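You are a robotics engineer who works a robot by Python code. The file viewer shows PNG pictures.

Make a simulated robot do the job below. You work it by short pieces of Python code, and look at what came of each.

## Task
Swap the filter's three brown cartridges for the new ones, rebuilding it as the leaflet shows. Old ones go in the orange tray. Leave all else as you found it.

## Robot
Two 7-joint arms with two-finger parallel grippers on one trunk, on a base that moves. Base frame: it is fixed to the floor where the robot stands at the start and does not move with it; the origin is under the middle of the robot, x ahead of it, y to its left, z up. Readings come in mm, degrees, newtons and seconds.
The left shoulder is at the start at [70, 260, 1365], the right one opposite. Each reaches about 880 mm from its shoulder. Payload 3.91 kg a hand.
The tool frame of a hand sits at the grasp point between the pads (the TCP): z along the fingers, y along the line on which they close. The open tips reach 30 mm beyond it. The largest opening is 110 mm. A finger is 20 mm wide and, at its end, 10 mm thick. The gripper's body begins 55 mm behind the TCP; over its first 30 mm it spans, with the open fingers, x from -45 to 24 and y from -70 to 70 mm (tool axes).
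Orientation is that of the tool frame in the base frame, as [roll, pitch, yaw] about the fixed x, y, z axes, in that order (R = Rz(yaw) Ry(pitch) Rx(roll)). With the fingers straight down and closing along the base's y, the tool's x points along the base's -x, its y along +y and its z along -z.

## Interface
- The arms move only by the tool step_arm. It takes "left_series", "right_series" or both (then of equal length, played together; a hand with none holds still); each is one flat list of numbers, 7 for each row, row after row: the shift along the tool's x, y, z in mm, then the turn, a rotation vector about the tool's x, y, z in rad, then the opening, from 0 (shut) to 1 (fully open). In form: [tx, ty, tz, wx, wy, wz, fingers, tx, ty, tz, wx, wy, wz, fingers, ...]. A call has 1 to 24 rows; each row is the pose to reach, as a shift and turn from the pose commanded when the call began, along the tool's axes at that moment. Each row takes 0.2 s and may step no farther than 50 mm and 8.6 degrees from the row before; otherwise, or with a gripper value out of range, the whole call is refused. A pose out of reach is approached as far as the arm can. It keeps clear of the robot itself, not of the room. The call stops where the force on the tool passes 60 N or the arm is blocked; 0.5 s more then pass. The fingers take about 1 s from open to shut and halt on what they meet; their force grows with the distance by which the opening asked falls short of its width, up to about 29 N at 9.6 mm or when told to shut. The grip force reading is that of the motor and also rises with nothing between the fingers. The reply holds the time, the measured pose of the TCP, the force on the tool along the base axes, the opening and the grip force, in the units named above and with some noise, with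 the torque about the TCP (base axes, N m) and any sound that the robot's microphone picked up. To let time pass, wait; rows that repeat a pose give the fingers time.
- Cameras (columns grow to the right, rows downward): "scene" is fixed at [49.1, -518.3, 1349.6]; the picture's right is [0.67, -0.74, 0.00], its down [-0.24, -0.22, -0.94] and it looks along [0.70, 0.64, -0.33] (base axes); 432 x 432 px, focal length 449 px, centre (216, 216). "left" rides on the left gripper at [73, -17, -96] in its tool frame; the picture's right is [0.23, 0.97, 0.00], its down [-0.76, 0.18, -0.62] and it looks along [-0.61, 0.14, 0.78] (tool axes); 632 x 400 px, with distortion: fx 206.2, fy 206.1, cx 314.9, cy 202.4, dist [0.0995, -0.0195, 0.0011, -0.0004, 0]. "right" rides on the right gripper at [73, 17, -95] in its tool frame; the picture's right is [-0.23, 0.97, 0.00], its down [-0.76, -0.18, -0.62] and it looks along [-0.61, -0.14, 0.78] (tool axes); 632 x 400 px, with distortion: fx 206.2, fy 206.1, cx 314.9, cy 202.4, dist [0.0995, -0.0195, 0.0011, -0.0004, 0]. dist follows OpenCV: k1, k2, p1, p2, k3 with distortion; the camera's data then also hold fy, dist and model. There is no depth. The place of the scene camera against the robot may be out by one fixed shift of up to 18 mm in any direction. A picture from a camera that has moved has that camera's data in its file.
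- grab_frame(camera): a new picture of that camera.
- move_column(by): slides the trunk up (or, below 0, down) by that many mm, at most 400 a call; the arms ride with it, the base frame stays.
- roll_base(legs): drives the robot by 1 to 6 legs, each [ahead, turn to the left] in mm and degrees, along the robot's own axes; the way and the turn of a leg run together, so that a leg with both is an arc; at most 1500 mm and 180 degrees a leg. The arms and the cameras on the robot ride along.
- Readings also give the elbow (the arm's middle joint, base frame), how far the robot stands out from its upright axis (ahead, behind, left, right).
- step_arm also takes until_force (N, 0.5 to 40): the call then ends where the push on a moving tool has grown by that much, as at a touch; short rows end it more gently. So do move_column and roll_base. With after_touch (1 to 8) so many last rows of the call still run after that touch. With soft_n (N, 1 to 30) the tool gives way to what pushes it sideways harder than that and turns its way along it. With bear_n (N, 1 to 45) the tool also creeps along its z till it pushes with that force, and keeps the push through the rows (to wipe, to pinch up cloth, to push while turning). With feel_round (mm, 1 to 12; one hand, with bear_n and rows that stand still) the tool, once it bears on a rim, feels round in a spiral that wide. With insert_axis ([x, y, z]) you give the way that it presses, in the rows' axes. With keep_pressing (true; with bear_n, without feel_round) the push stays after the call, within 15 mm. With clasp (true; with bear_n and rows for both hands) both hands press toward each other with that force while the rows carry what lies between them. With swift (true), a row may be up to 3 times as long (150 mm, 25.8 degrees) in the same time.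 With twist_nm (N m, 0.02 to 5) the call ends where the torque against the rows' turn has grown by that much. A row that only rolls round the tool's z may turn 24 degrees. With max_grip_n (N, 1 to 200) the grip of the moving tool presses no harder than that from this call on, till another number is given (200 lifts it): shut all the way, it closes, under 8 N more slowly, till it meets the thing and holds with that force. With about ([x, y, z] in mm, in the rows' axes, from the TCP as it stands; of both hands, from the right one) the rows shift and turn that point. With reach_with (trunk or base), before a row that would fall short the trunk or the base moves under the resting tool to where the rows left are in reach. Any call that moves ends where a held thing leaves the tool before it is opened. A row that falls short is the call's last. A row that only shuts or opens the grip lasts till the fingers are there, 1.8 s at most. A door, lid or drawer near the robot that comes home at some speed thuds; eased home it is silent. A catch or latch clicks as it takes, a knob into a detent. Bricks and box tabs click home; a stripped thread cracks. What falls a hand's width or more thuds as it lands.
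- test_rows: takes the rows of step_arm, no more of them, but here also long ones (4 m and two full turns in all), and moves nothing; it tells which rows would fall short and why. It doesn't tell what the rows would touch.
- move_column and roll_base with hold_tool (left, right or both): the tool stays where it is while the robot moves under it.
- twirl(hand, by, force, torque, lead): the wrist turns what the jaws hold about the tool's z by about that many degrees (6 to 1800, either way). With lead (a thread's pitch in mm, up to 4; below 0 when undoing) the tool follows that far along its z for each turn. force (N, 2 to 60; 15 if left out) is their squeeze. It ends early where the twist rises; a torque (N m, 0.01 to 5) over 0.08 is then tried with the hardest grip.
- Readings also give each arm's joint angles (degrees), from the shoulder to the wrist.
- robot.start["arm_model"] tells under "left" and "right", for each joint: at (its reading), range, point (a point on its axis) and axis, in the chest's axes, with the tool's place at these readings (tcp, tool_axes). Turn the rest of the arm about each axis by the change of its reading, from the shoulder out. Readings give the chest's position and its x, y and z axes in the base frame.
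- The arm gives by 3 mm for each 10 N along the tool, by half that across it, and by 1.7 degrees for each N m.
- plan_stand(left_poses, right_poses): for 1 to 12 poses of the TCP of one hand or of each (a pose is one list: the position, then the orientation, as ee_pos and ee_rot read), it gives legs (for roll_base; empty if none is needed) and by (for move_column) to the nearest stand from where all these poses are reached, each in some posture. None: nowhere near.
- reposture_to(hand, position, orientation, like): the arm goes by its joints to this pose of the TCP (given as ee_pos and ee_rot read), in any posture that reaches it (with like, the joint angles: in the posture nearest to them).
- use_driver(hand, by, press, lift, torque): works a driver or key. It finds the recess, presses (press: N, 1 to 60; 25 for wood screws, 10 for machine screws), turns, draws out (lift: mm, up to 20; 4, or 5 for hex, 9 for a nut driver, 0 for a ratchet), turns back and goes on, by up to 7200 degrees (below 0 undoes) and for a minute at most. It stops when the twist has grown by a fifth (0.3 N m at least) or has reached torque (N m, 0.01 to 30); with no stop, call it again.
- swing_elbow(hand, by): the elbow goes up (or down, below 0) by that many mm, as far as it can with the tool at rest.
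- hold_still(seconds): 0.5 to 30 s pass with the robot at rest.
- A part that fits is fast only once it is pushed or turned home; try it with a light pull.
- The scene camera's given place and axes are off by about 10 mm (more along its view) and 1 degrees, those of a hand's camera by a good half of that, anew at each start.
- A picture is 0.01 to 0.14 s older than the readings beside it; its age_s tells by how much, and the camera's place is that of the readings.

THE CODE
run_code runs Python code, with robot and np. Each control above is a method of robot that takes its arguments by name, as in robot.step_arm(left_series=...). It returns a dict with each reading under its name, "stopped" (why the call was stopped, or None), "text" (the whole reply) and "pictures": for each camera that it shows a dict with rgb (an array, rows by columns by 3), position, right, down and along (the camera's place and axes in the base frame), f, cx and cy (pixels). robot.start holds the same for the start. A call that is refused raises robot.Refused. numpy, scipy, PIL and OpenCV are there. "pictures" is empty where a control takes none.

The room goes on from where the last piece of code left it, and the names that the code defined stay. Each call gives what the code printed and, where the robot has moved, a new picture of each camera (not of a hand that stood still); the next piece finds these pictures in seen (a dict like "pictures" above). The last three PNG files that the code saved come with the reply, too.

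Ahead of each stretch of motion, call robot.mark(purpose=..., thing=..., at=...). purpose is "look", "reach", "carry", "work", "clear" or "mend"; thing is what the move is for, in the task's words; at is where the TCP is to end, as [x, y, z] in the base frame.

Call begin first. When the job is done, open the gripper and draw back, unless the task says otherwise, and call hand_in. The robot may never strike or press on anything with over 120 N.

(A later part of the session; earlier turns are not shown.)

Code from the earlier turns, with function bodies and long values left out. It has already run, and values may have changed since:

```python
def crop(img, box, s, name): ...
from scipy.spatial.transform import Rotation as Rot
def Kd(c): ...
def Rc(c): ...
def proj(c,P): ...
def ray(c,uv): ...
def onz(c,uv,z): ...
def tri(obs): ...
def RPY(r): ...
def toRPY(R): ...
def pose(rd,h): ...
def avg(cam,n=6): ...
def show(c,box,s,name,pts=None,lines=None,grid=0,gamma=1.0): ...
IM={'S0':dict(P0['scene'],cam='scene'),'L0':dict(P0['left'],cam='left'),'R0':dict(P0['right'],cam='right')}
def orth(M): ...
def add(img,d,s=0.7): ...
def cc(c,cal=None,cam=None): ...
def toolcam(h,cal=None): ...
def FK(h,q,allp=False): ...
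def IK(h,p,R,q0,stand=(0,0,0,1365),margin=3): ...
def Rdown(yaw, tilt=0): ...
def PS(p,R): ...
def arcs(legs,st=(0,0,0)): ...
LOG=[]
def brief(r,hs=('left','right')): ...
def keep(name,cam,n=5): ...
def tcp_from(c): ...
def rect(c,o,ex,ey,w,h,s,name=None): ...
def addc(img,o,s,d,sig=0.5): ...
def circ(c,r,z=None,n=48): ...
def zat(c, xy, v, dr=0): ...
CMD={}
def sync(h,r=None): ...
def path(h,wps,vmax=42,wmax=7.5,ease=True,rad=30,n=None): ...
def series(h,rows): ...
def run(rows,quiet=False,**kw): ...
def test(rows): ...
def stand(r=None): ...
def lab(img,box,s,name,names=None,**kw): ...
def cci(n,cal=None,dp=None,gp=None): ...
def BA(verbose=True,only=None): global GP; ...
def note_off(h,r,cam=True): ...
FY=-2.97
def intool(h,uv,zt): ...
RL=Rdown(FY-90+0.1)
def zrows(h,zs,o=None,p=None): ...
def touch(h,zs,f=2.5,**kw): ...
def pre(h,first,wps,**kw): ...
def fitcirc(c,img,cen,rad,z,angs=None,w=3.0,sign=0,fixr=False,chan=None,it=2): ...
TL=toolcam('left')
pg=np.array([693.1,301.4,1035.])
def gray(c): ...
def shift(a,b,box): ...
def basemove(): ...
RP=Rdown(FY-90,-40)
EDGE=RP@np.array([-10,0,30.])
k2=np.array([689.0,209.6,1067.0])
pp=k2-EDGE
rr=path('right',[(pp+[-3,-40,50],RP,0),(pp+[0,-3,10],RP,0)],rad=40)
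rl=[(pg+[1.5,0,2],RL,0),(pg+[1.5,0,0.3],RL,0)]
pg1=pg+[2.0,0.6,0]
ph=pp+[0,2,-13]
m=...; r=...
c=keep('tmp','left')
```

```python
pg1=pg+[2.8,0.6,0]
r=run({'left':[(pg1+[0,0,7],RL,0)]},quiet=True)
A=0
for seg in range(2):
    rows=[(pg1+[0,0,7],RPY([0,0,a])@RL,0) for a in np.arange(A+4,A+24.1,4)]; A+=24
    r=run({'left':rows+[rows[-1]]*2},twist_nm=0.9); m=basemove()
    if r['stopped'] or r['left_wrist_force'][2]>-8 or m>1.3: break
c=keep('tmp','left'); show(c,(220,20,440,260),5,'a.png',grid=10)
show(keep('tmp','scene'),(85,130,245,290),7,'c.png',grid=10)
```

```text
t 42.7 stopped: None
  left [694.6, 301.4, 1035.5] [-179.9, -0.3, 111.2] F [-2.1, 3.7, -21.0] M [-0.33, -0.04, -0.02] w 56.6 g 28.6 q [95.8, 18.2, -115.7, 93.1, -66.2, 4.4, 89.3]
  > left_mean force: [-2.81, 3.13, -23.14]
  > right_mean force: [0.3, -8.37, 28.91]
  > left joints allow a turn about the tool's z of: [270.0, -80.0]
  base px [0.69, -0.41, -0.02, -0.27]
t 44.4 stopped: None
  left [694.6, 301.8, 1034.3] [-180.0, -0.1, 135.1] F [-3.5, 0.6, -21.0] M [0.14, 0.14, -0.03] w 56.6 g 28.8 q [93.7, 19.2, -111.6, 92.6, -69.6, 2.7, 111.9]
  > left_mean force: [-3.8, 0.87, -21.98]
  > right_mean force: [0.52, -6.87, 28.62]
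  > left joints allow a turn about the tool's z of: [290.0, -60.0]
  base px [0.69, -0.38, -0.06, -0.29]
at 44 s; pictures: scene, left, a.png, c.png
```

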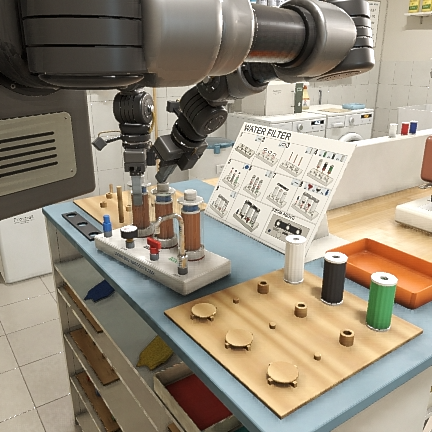

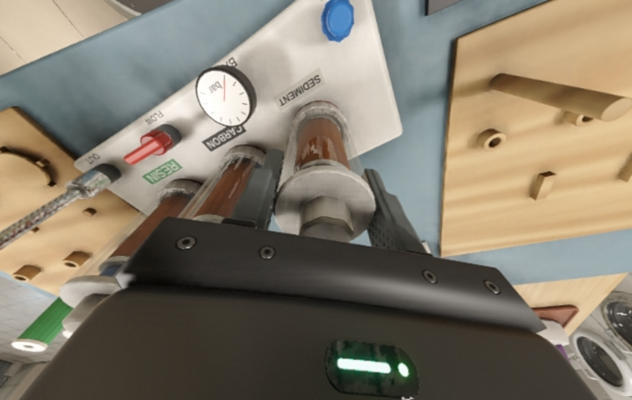

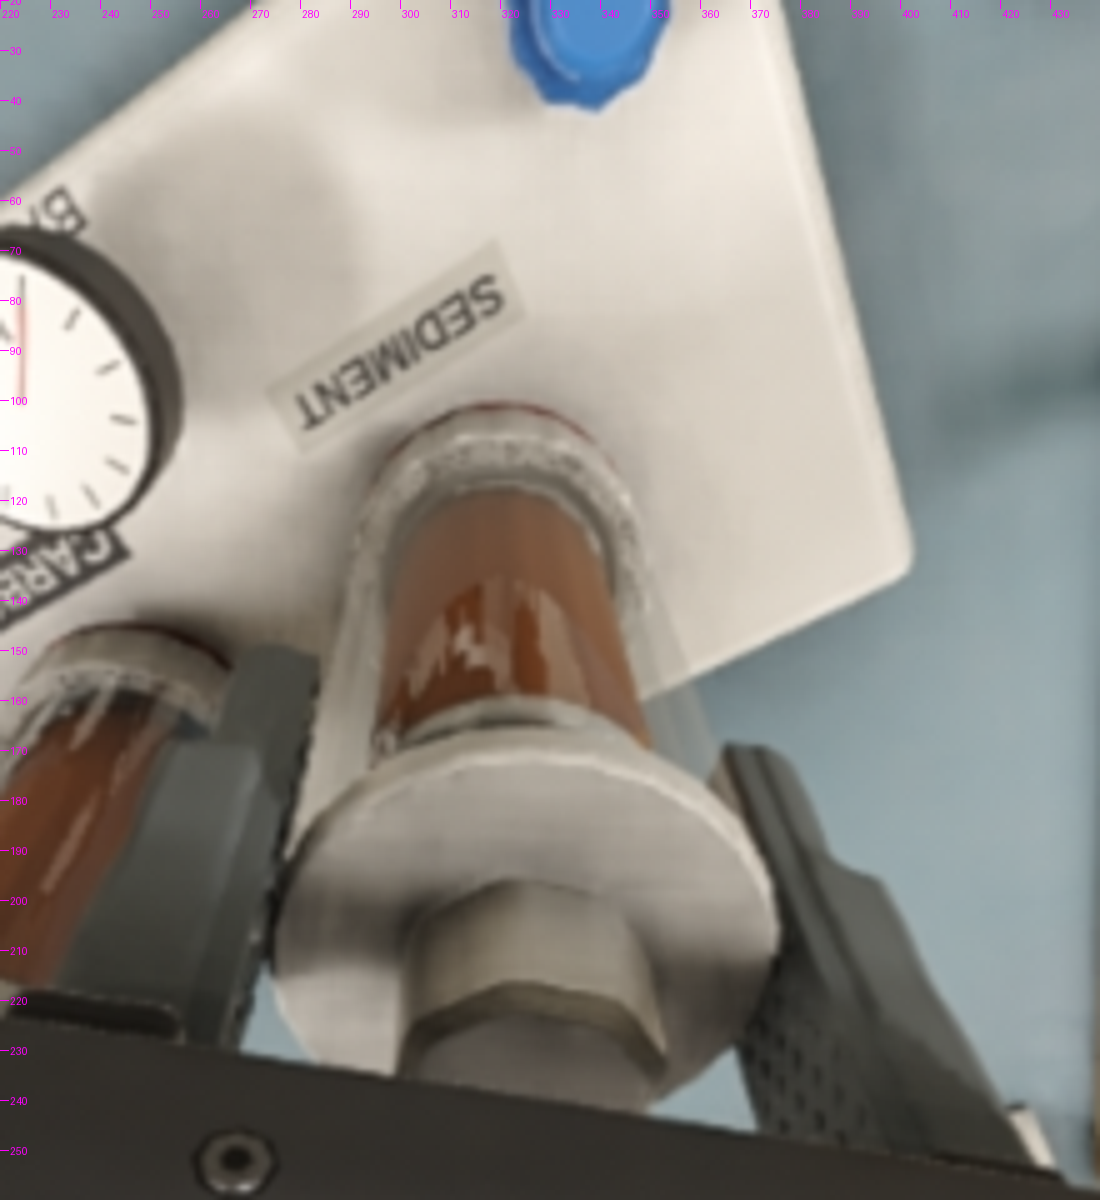

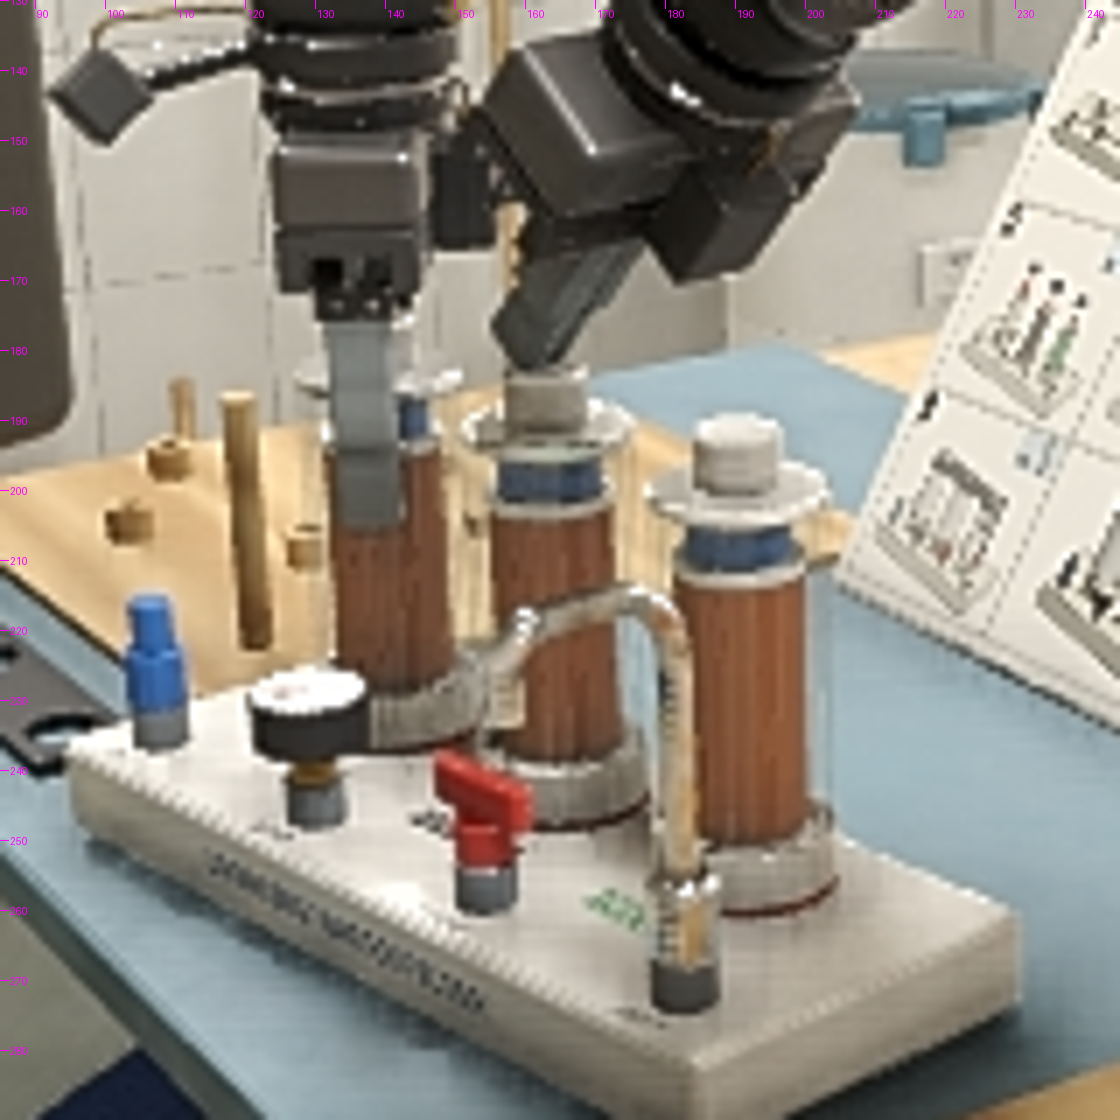

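```python
c=keep('tmp','right'); show(c,(120,0,460,240),4,'a.png',grid=20)
cs=keep('tmp','scene',10)
a=crop
im=np.concatenate([np.asarray(IM['Sh1']['rgb'])[170:250,115:185],cs['rgb'][170:250,115:185]],1); crop(np.clip(im,0,255),(0,0,140,80),11,'b.png')
for l in LOG[-14:]: print(l['t'],l['left_ee_pos'],l['left_ee_rot'],l.get('left_mean force'),l['left_moment'],[x for x in l['text'].split('\n') if 'sound' in x or 'hear' in x])
```

```text
25.8 [692.9, 300.8, 1034.4] [-179.9, 0.0, 87.2] [-2.18, -1.5, -13.1] [-0.14, 0.27, -0.02] []
26.5 [693.4, 300.8, 1034.5] [-179.9, 0.0, 87.1] [-2.1, -2.27, -18.44] [0.1, -0.29, 0.01] []
27.3 [694.5, 300.9, 1035.4] [-179.8, -0.1, 87.0] [-1.26, -2.98, -21.24] [0.1, -0.2, -0.11] []
28.1 [695.3, 301.6, 1035.6] [-179.9, 0.2, 87.1] [0.37, -1.21, -11.69] [-0.28, 0.47, -0.21] []
30.8 [695.0, 301.7, 1035.7] [-179.9, -0.1, 96.0] None [0.28, -0.26, 0.01] []
33.7 [695.5, 301.7, 1035.7] [-179.9, 0.0, 87.6] [-0.34, -2.45, -16.42] [0.02, -0.15, 0.28] []
36.8 [695.7, 301.7, 1035.7] [180.0, 0.0, 87.2] None [-0.48, -0.43, -0.11] []
38.1 [695.7, 301.7, 1035.8] [180.0, -0.1, 87.2] [3.86, 3.98, 0.19] [0.03, 0.25, 0.01] []
39.2 [695.7, 301.7, 1035.8] [180.0, -0.1, 87.2] [5.85, 0.65, -20.66] [0.04, -0.18, -0.08] []
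39.9 [695.7, 301.7, 1035.8] [-179.9, -0.1, 87.2] [6.36, 0.18, -26.13] [-0.3, 0.17, -0.07] []
40.6 [695.7, 301.7, 1035.9] [-179.9, -0.2, 87.2] [6.31, -0.06, -30.53] [-0.25, -0.06, -0.08] []
41.0 [695.7, 301.7, 1035.9] [-179.9, -0.2, 87.2] None [-0.13, -0.09, -0.05] []
42.7 [694.6, 301.4, 1035.5] [-179.9, -0.3, 111.2] [-2.81, 3.13, -23.14] [-0.33, -0.04, -0.02] []
44.4 [694.6, 301.8, 1034.3] [-180.0, -0.1, 135.1] [-3.8, 0.87, -21.98] [0.14, 0.14, -0.03] []
at 44 s; pictures: a.png, b.png
```

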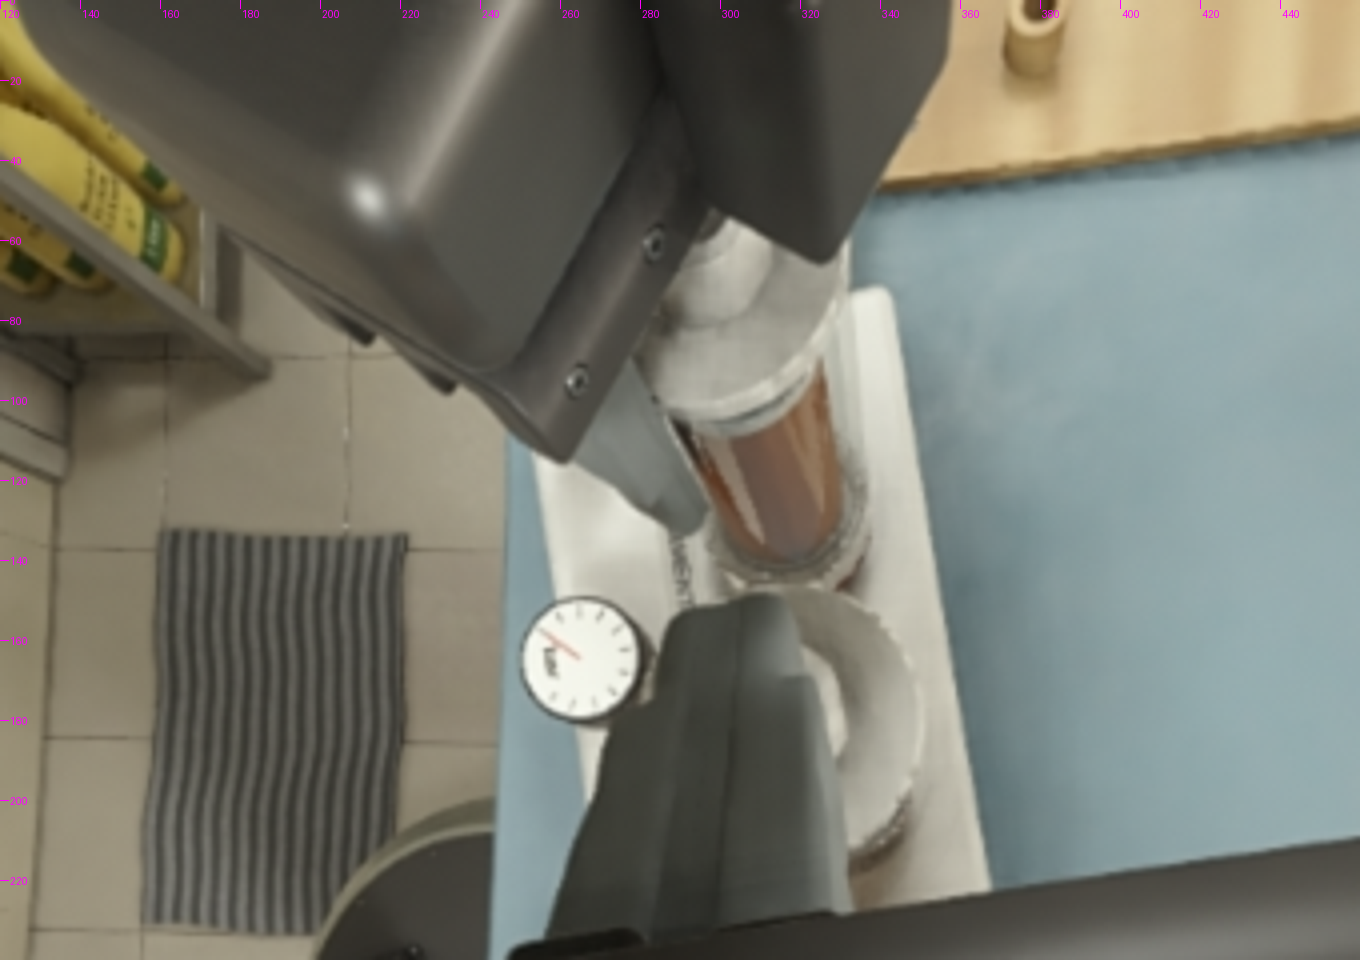

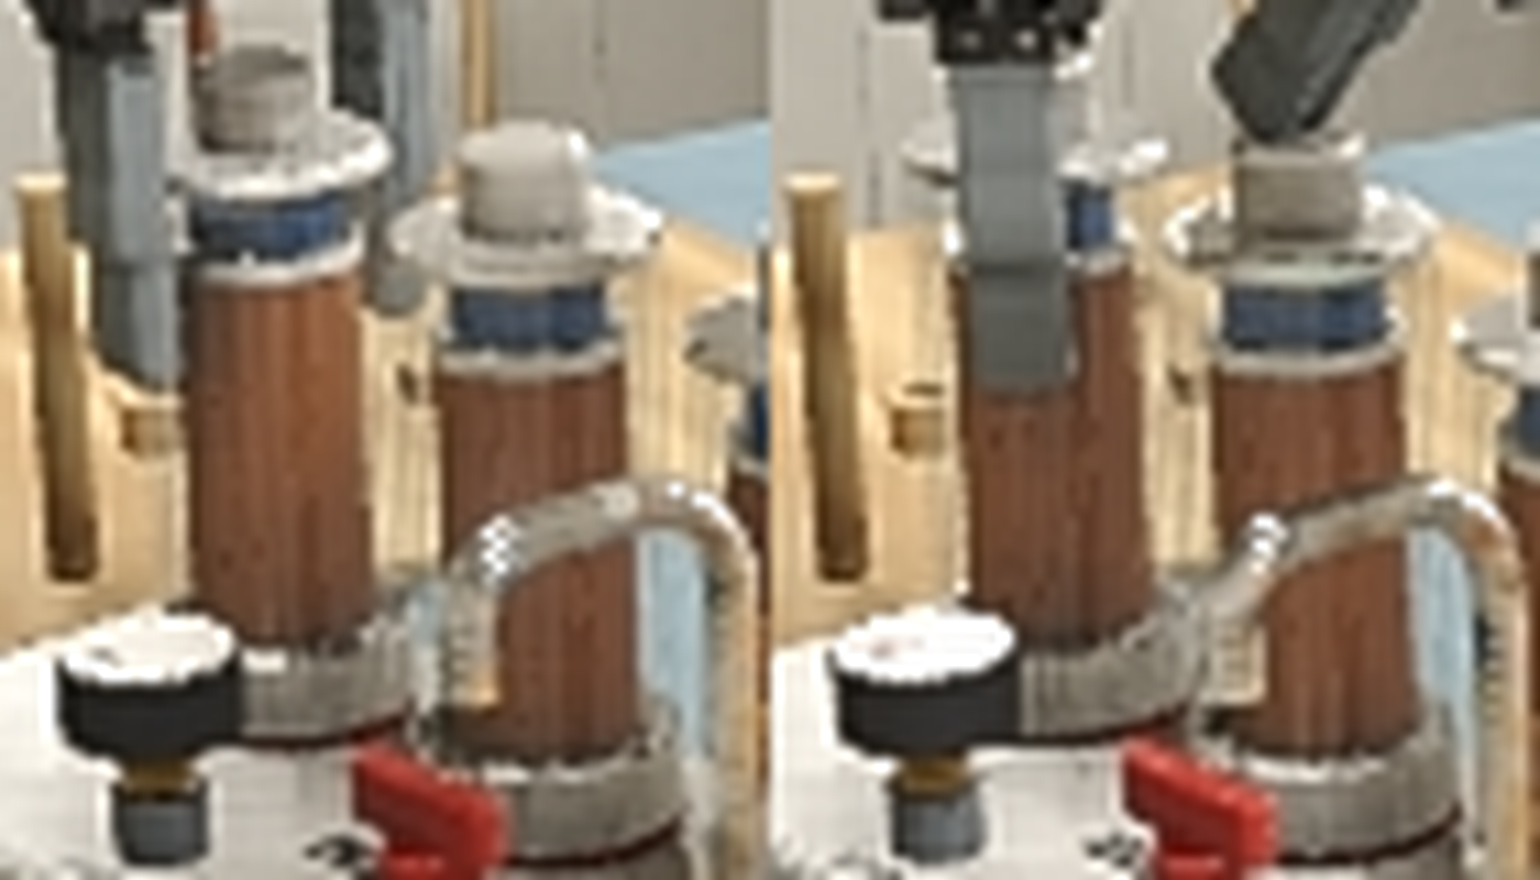

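```python
pg1=pg+[2.4,0.7,0]
for seg in range(2):
    rows=[(pg1+[0,0,7],RPY([0,0,a])@RL,0) for a in np.arange(A+5,A+25.1,5)]; A+=25
    r=run({'left':rows+[rows[-1]]*2},twist_nm=0.7); m=basemove()
    if r['stopped'] or r['left_wrist_force'][2]>-8 or m>1.3: break
c=keep('tmp','left'); show(c,(220,20,440,260),5,'a.png',grid=10)
show(keep('tmp','right'),(120,0,460,240),4,'b.png',grid=20)
show(keep('tmp','scene'),(85,130,245,290),7,'c.png',grid=10)
```

```text
t 45.9 stopped: None
  left [694.2, 300.5, 1035.0] [180.0, -0.2, 159.9] F [-3.4, 0.3, -21.7] M [0.1, 0.01, -0.04] w 56.5 g 29.3 q [95.2, 18.9, -113.4, 93.3, -68.2, 4.0, 137.7]
  > left_mean force: [-4.08, 1.12, -22.05]
  > right_mean force: [-0.51, -7.54, 29.01]
  > left joints allow a turn about the tool's z of: [320.0, -40.0]
  base px [0.71, -0.41, -0.02, -0.24]
t 47.4 stopped: None
  left [692.9, 300.2, 1035.7] [-179.9, -0.2, -174.9] F [-3.1, -1.3, -21.5] M [0.02, -0.04, -0.03] w 56.5 g 28.9 q [93.0, 19.7, -109.2, 92.7, -71.7, 2.2, 161.6]
  > left_mean force: [-3.04, -1.47, -21.91]
  > right_mean force: [-0.88, -6.86, 28.71]
  > left joints allow a turn about the tool's z of: [340.0, -10.0]
  base px [0.71, -0.38, -0.06, -0.25]
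at 47 s; pictures: scene, left, a.png, b.png, c.png
```

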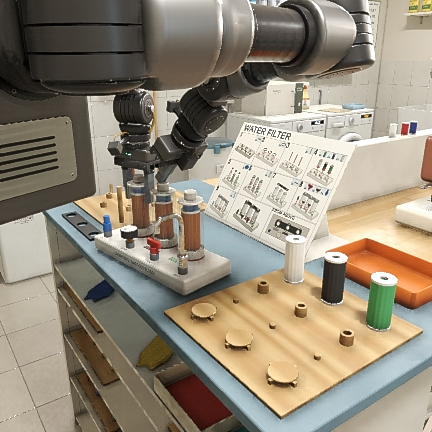

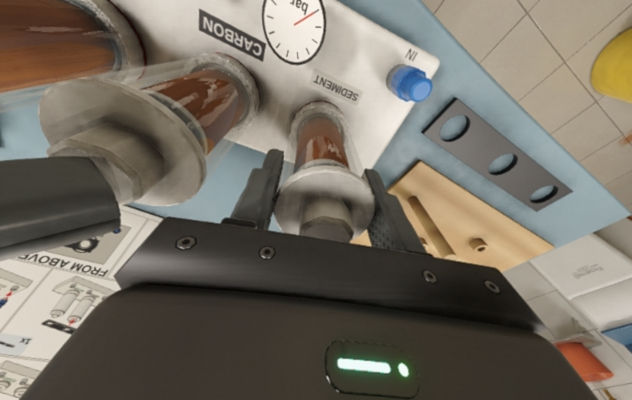

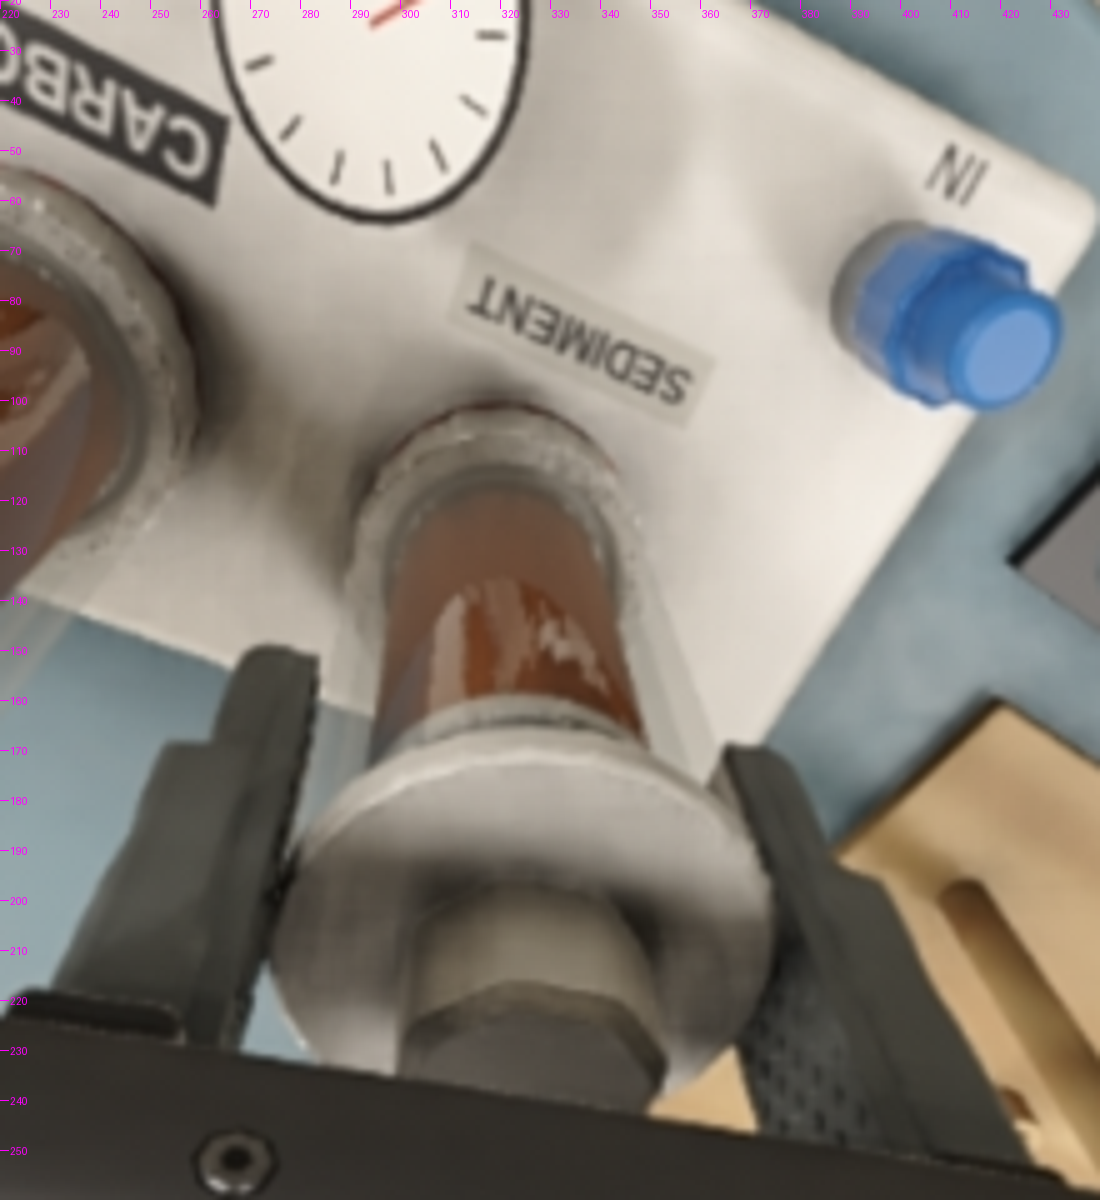

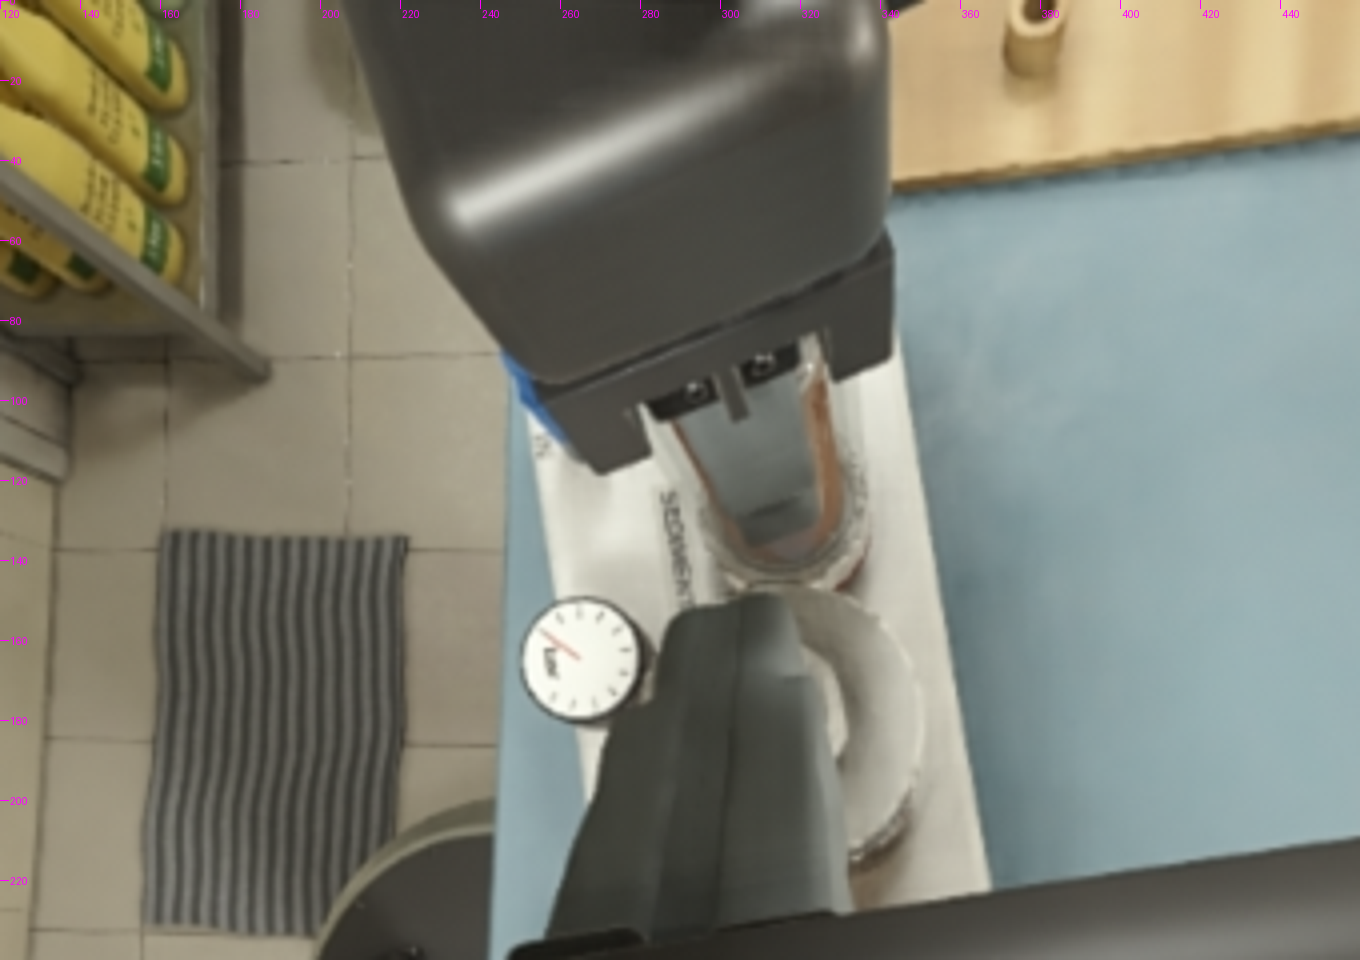

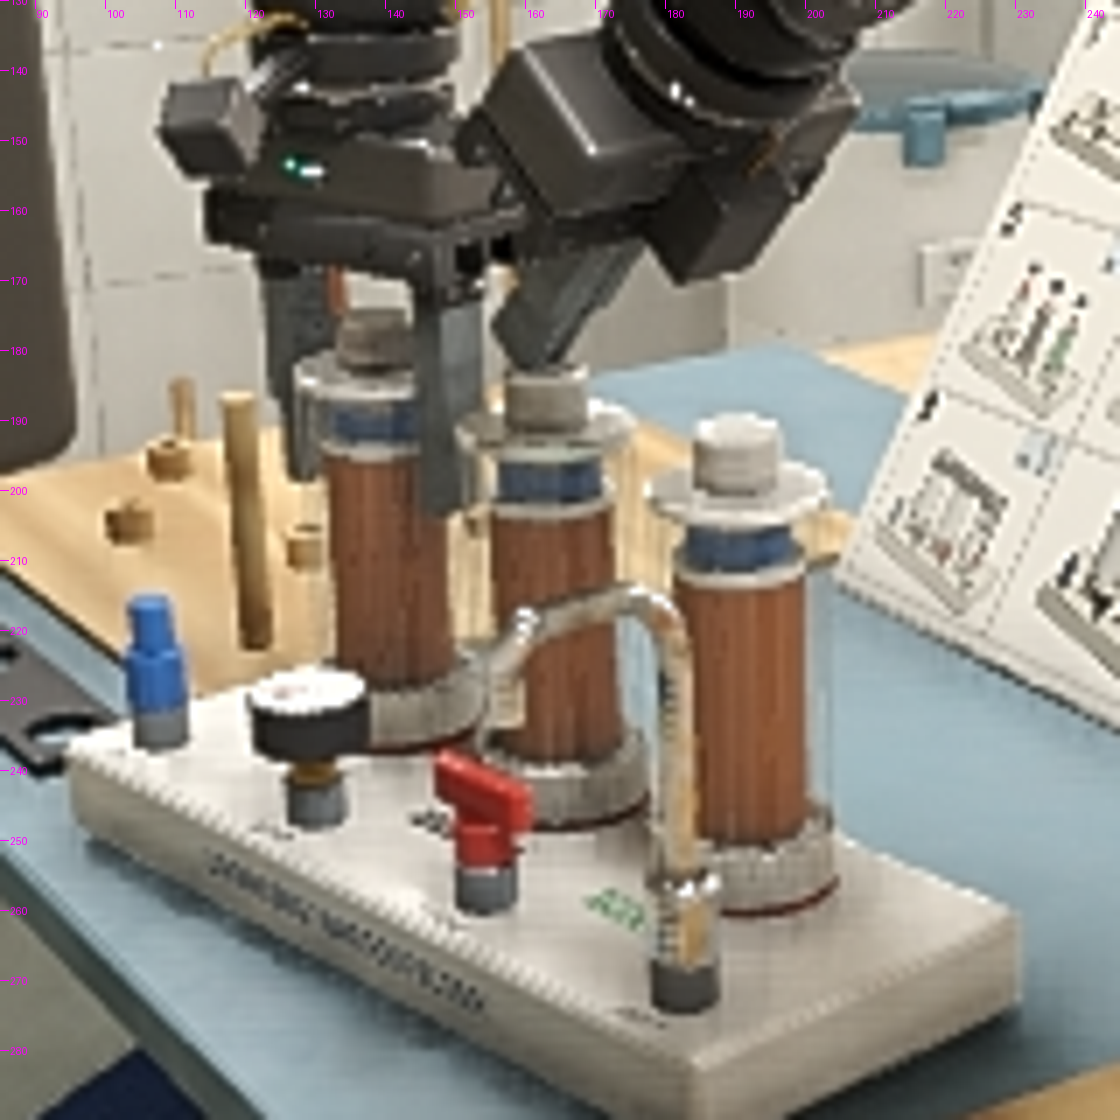

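```python
pg1=pg+[2.0,0.6,0]; R98=RPY([0,0,A])@RL
ph=pp+[0,1,-19]
r=run({'right':[(pp+[0,1.5,-16],RP,0)]+[(ph,RP,0)]*3,'left':[(pg1+[0,0,z],R98,0) for z in (9,12.5,12.5,12.5)]}); m=basemove()
for z in (14.5,16.5):
    if r['left_mean force'][2]>-12 or m>1.3: break
    r=run({'left':[(pg1+[0,0,z],R98,0)]*3}); m=basemove()
c=keep('tmp','left'); show(c,(220,20,440,260),5,'a.png',grid=10)
show(keep('tmp','scene'),(85,130,245,290),7,'c.png',grid=10)
```

```text
t 48.3 stopped: None
  right [688.6, 196.8, 1097.4] [179.8, -41.9, 87.2] F [-4.0, -6.6, 41.3] M [0.3, 0.08, 0.01] w 0.0 g 21.1 q [90.2, 16.4, -105.5, 100.7, -32.9, -4.3, -89.4]
  left [692.9, 300.2, 1035.8] [-179.9, -0.3, -174.9] F [1.0, -2.7, -34.9] M [-0.07, 0.13, -0.01] w 56.7 g 29.0 q [93.0, 19.7, -109.1, 92.6, -71.8, 2.3, 161.5]
  > left_mean force: [0.64, -2.26, -35.81]
  > right_mean force: [-4.35, -7.87, 41.86]
  > left joints allow a turn about the tool's z of: [340.0, -10.0]
  > right joints allow a turn about the tool's z of: [280.0, -100.0]
  base px [0.71, -0.38, -0.03, -0.29]
t 49.0 stopped: None
  left [693.8, 300.4, 1040.4] [-179.9, -0.3, -174.9] F [0.4, -2.7, -39.5] M [-0.04, 0.01, 0.03] w 56.7 g 29.0 q [93.1, 19.7, -109.0, 92.7, -72.0, 2.5, 161.5]
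  > left_mean force: [0.67, -2.25, -38.79]
  > right_mean force: [-4.25, -7.83, 41.66]
  > left joints allow a turn about the tool's z of: [340.0, -10.0]
  base px [0.65, -0.38, -0.07, -0.32]
t 49.7 stopped: None
  left [693.3, 301.0, 1041.2] [-179.9, -0.3, -174.9] F [0.8, -1.3, -37.2] M [-0.03, 0.06, 0.05] w 56.8 g 28.9 q [93.4, 19.8, -108.8, 92.9, -72.3, 2.7, 161.6]
  > left_mean force: [0.3, -2.13, -38.85]
  > right_mean force: [-4.23, -7.4, 41.6]
  > left joints allow a turn about the tool's z of: [340.0, -10.0]
  base px [0.58, -0.46, -0.14, -0.45]
at 50 s; pictures: scene, left, a.png, c.png
```

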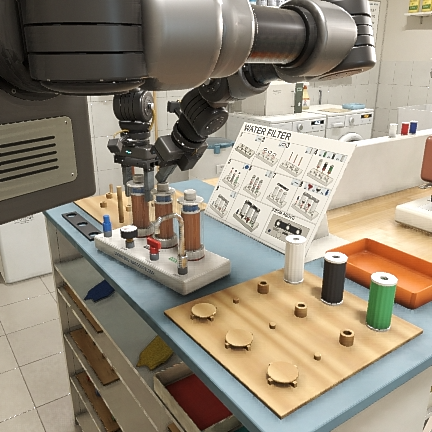

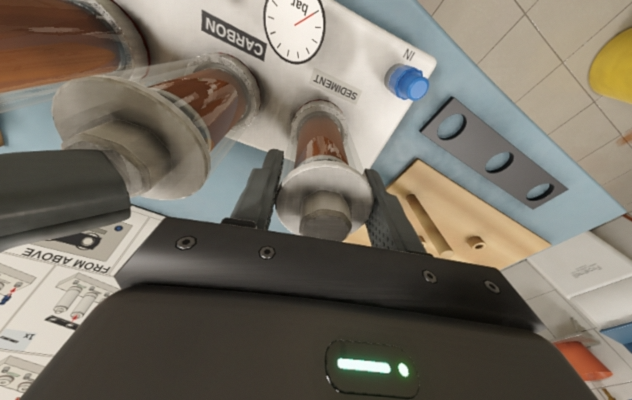

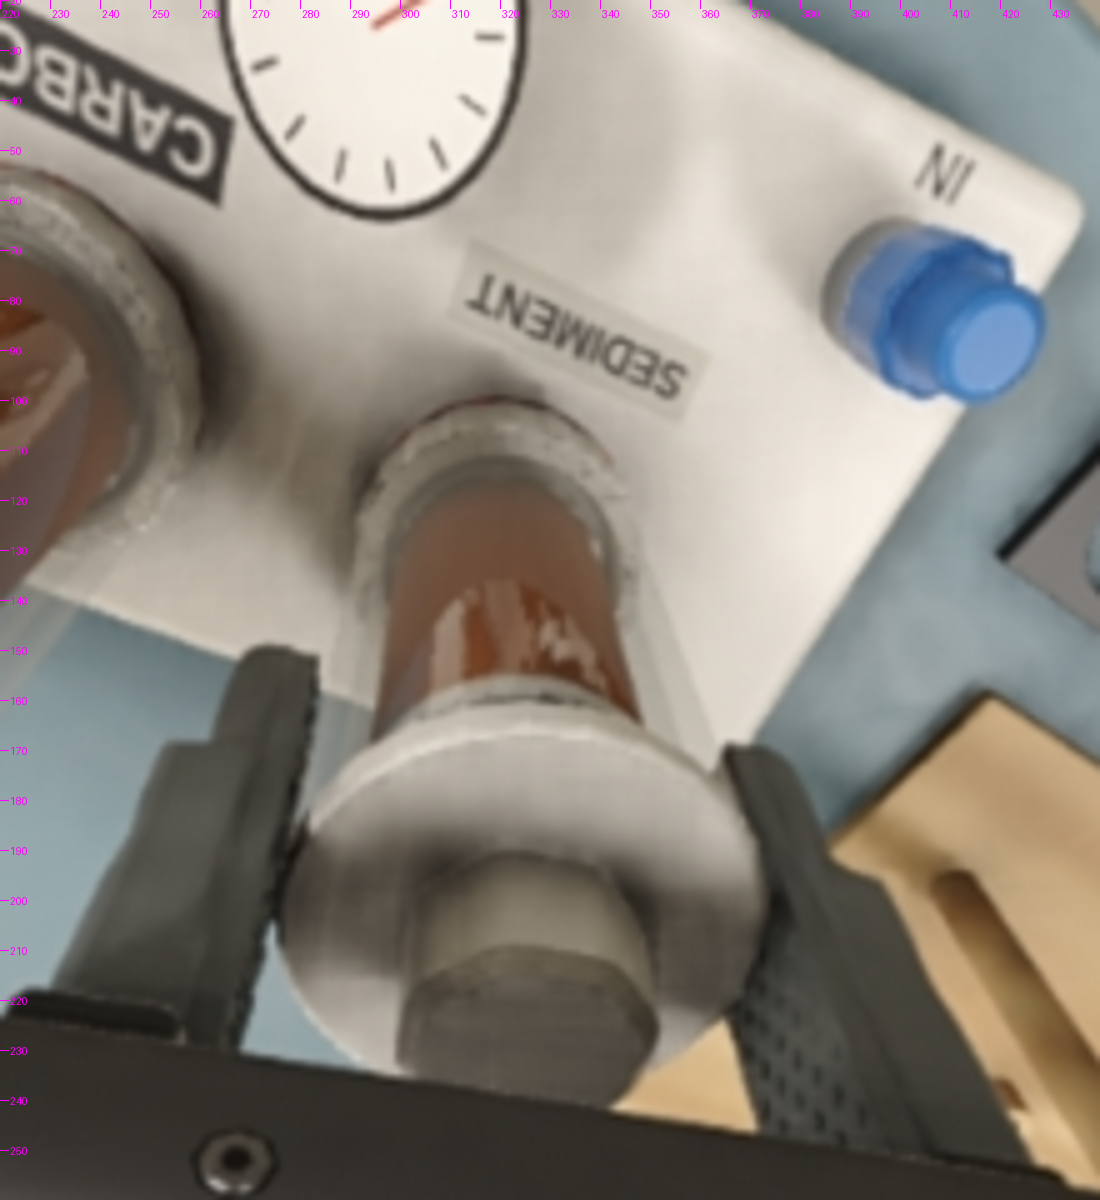

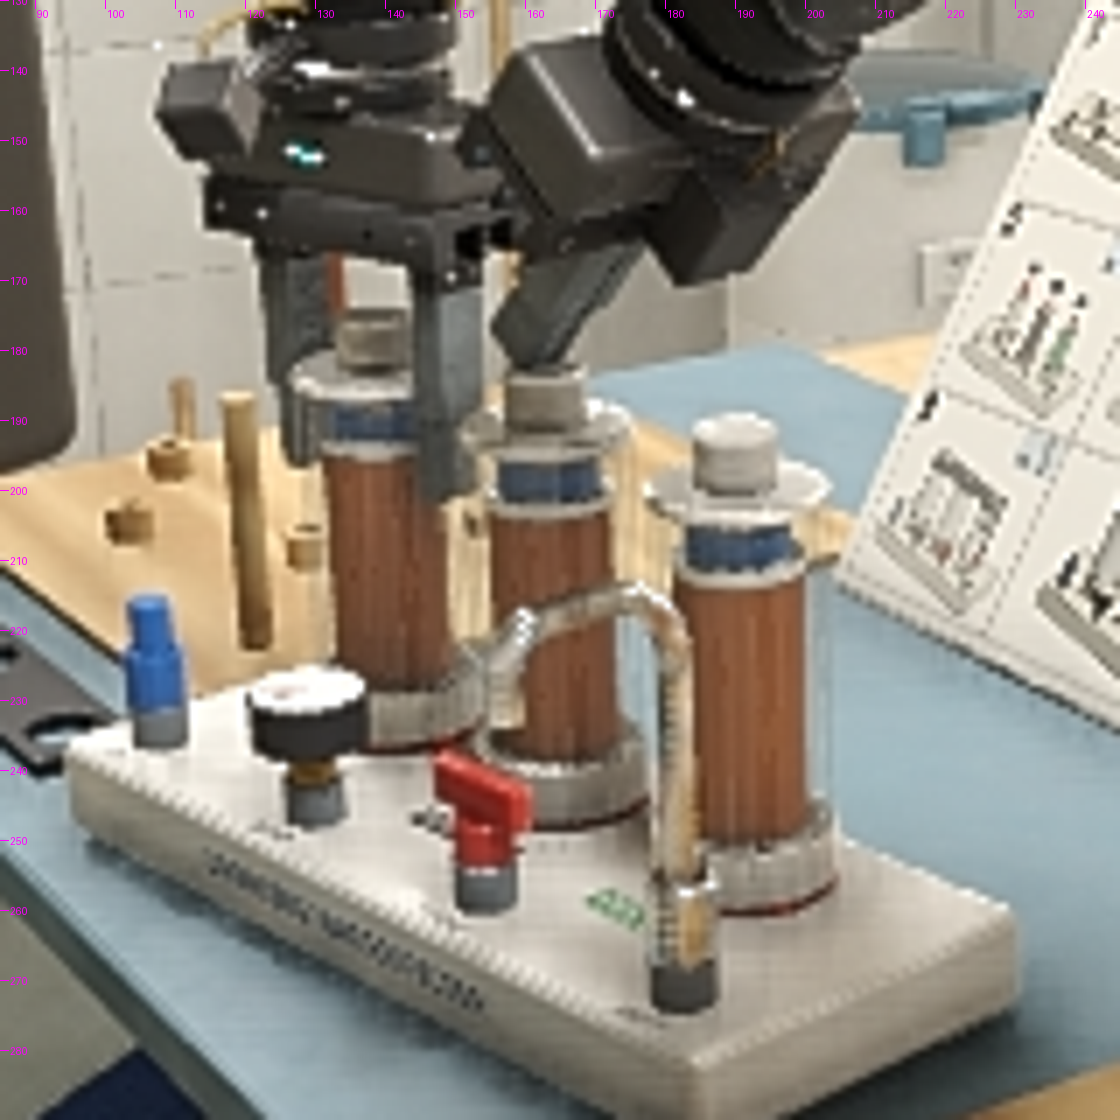

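```python
robot.mark(purpose='mend',thing='housing of the sediment cartridge',at=[694,301,1041])
r=run({'left':[(pg1+[0,0,z],R98,0) for z in (11,7,7,7)]}); basemove()
cs=keep('S98','scene',12)
np.set_printoptions(linewidth=220)
for nm,(u0,u1) in (('h1',(136,141)),('h2',(161,166))):
    v0=181 if nm=='h1' else 189
    for n in ('S1','Sh1','S98'):
        a=np.asarray(IM[n]['rgb'])[v0:v0+18,u0:u1].mean(1)
        print(nm,n,'R  ',a[:,0].round().astype(int)); print(nm,n,'B-R',(a[:,2]-a[:,0]).round().astype(int))
im=np.concatenate([np.asarray(IM[n]['rgb'])[168:245,122:157] for n in ('S1','Sh1','S98')],1); crop(np.clip(im,0,255),(0,0,105,77),14,'b.png')
```

```text
t 50.6 stopped: None
  left [693.3, 301.0, 1041.3] [180.0, -0.2, -175.0] F [1.2, -2.0, -13.3] M [0.81, 0.35, 0.04] w 56.5 g 29.0 q [93.3, 19.7, -108.8, 92.6, -72.2, 2.6, 161.3]
  > left_mean force: [0.11, -0.06, -14.23]
  > right_mean force: [-0.37, -5.22, 39.6]
  > left joints allow a turn about the tool's z of: [340.0, -10.0]
  base px [0.58, -0.46, -0.16, -0.4]
h1 S1 R   [ 98 106 104  63  38  63  82 112  98  68  70  63  67 149 153  95 105 110]
h1 S1 B-R [ -9  -7  -7  -6  -8 -12 -16 -11   2  12  13   6  -7 -20 -32 -43 -50 -53]
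h1 Sh1 R   [150 144 118 168 185 240 218  96  88  68  67  60  98 193 185 115 122 129]
h1 Sh1 B-R [-22 -20 -18 -16 -15 -16 -15  -7   7  18  19  11  -1 -14 -29 -48 -61 -66]
h1 S98 R   [123  56  81 162 187 227 124  98  83  70  67  61 143 179 167 114 126 128]
h1 S98 B-R [-21 -18 -16 -16 -16 -17 -14  -6   8  19  21  11  -4 -18 -34 -52 -64 -68]
h2 S1 R   [ 84  92  96  51  30  41  78 109  86  69  67  59  68 124 139 114  94  99]
h2 S1 B-R [-10  -7  -7  -6  -8 -12 -17 -13   2  12  13   8  -3 -16 -26 -35 -43 -47]
h2 Sh1 R   [161 144 118 161 178 161 178 105  75  71  70  61  71 134 163 129 105 113]
h2 Sh1 B-R [-20 -20 -19 -20 -21 -24 -24 -14   5  19  22  16   2 -15 -29 -40 -52 -58]
h2 S98 R   [120  94  75 132 139 171 167  89  73  72  69  63  78 148 166 119 110 117]
h2 S98 B-R [-23 -20 -20 -21 -22 -21 -18  -9   7  19  21  14  -1 -16 -28 -41 -54 -62]
at 51 s; pictures: scene, b.png
```

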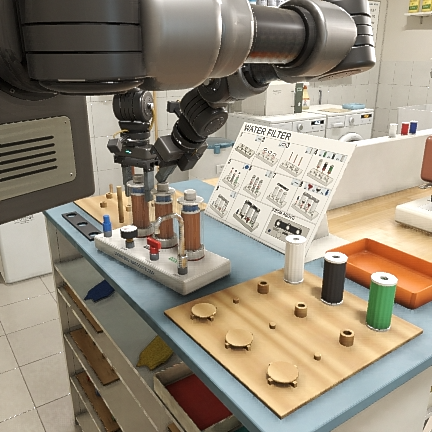

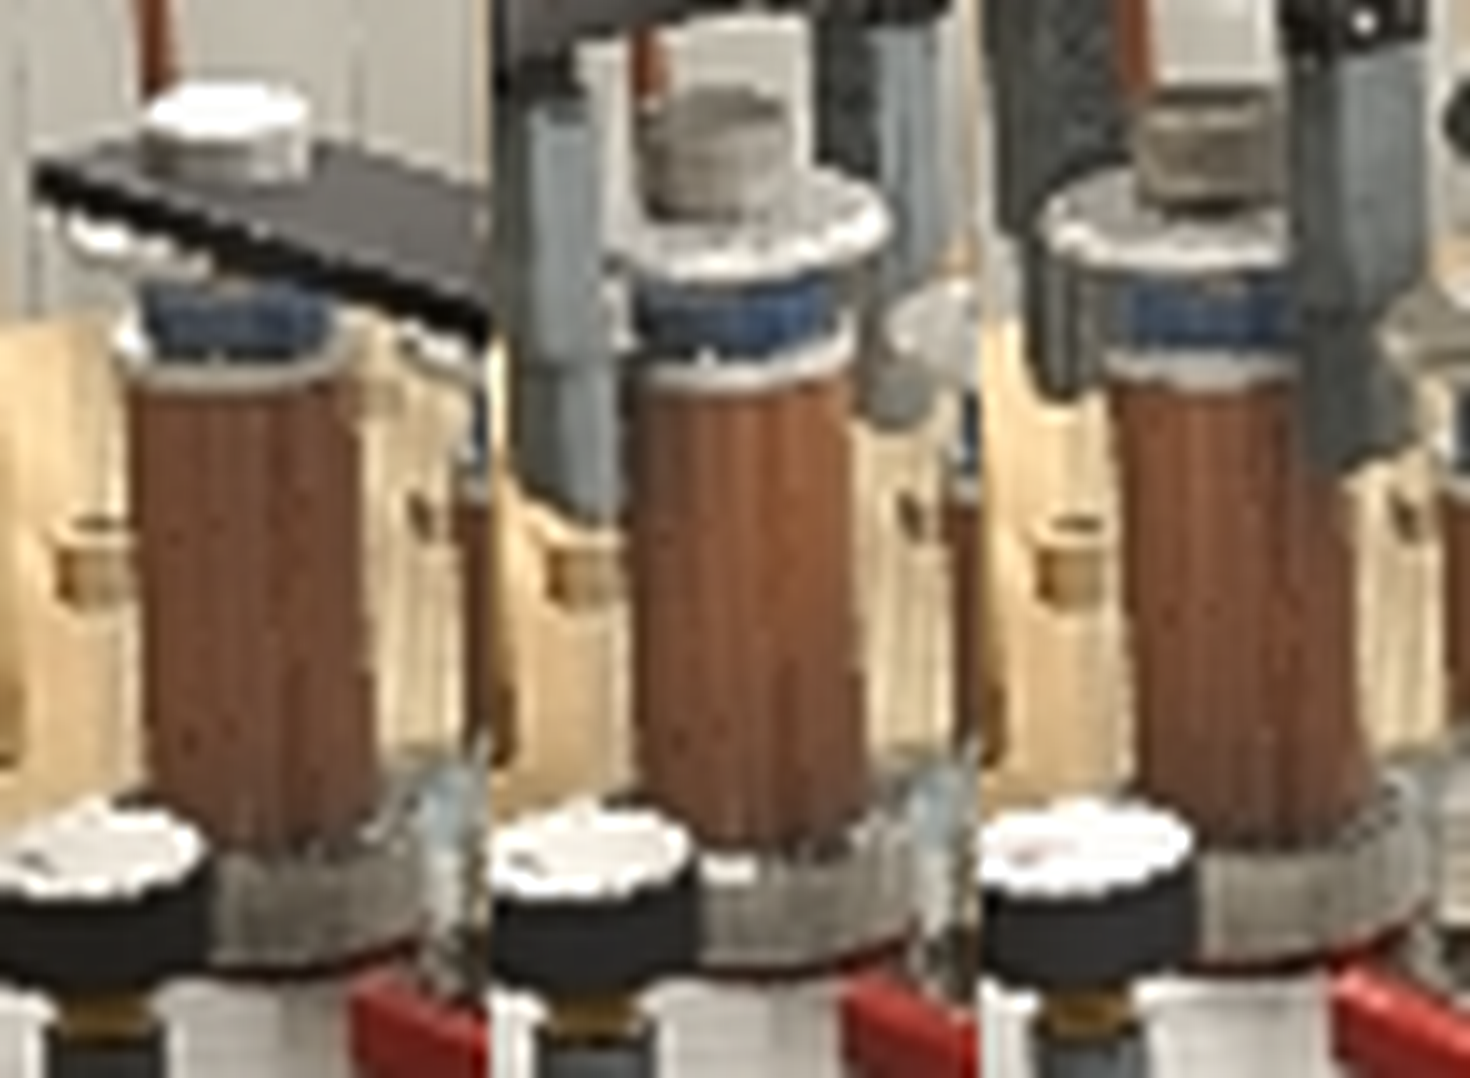

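```python
def series(h,rows):
    p0,R0=CMD[h]; out=[]; prev=np.zeros(3)
    for p,R,o in rows:
        v=Rot.from_matrix(R0.T@R).as_rotvec(); n=np.linalg.norm(v)
        ax=v/n if n>1e-6 else (prev/np.linalg.norm(prev) if np.linalg.norm(prev)>1e-6 else np.array([0,0,1.]))
        v=min([v+2*np.pi*k*ax for k in (0,-1,1)],key=lambda x:np.linalg.norm(x-prev)); prev=v
        out+=list(np.round(R0.T@(p-p0),4))+list(np.round(v,6))+[min(1,max(0,o))]
    return [float(x) for x in out]
def RA(a): return RPY([0,0,a])@RL
def roll(p0,p1,a0,a1,o,step=22,ease=True):
    n=int(np.ceil(abs(a1-a0)/step)); w=np.ones(n)
    if ease: w=np.r_[.5,np.ones(max(n-1,0)),.5]
    f=np.cumsum(w)/w.sum()
    return [(np.array(p0)+(np.array(p1)-p0)*t,RA(a0+(a1-a0)*t),o/110) for t in f]
c1=np.array([694.6,301.6,1036.5])
rr=path('right',[(pp+[0,-4,14],RP,0),(pp+[-5,-70,70],RP,20),((670,-70,1180),Rdown(FY-90),60)],rad=40)
rl=[(pg1+[0,0,5],R98,0),(pg1+[0,0,4.5],R98,66/110),(c1+[0,0,1.5],R98,66/110),(c1,RA(92),66/110)]+roll(c1,c1,92,-205,66)
n=max(len(rl),len(rr)); print(len(rl),len(rr))
test({'left':rl,'right':rr+[rr[-1]]*(n-len(rr))})
```

```text
19 10
every row is in reach
at 51 s; pictures: scene
```

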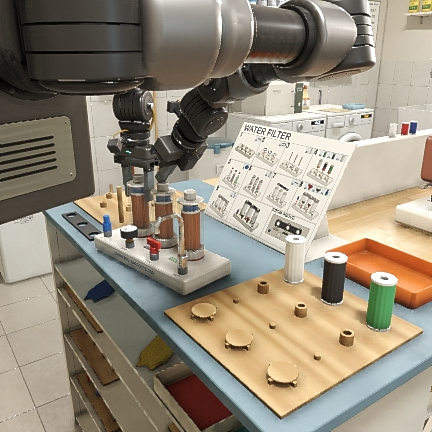

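```python
robot.mark(purpose='work',thing='housing of the sediment cartridge (unscrew)',at=[694.6,301.6,1036.5])
r=run({'left':rl,'right':rr}); basemove()
c=keep('tmp','left'); show(c,(220,20,440,260),5,'a.png',grid=10)
print(fitcirc(TL,c['rgb'],(0,0),28.2,-15,angs=np.r_[-100:-55:5,55:100:5],w=2))
show(keep('tmp2','scene'),(85,130,245,290),7,'c.png',grid=10)
```

```text
t 55.5 stopped: None
  left [693.5, 301.7, 1036.6] [-179.8, 0.2, -117.8] F [-0.1, -0.6, -1.0] M [-0.01, 0.02, 0.02] w 65.9 g 0.1 q [103.0, 14.7, -128.2, 95.9, -54.2, 9.0, -134.4]
  right [669.9, -69.1, 1177.9] [-180.0, -0.4, 87.0] F [-0.1, -1.4, -0.3] M [0.0, 0.0, -0.02] w 60.1 g 0.0 q [117.6, 28.9, -115.5, 117.8, -68.5, 16.0, -84.0]
  > left joints allow a turn about the tool's z of: [40.0, -310.0]
  > right joints allow a turn about the tool's z of: [250.0, -90.0]
  base px [0.62, -0.36, -0.36, -0.3]
(array([ 1.1, -0.6]), np.float64(27.539430427728938), np.float64(0.1485486643827354), 18)
at 56 s; pictures: scene, right, left, a.png, c.png
```

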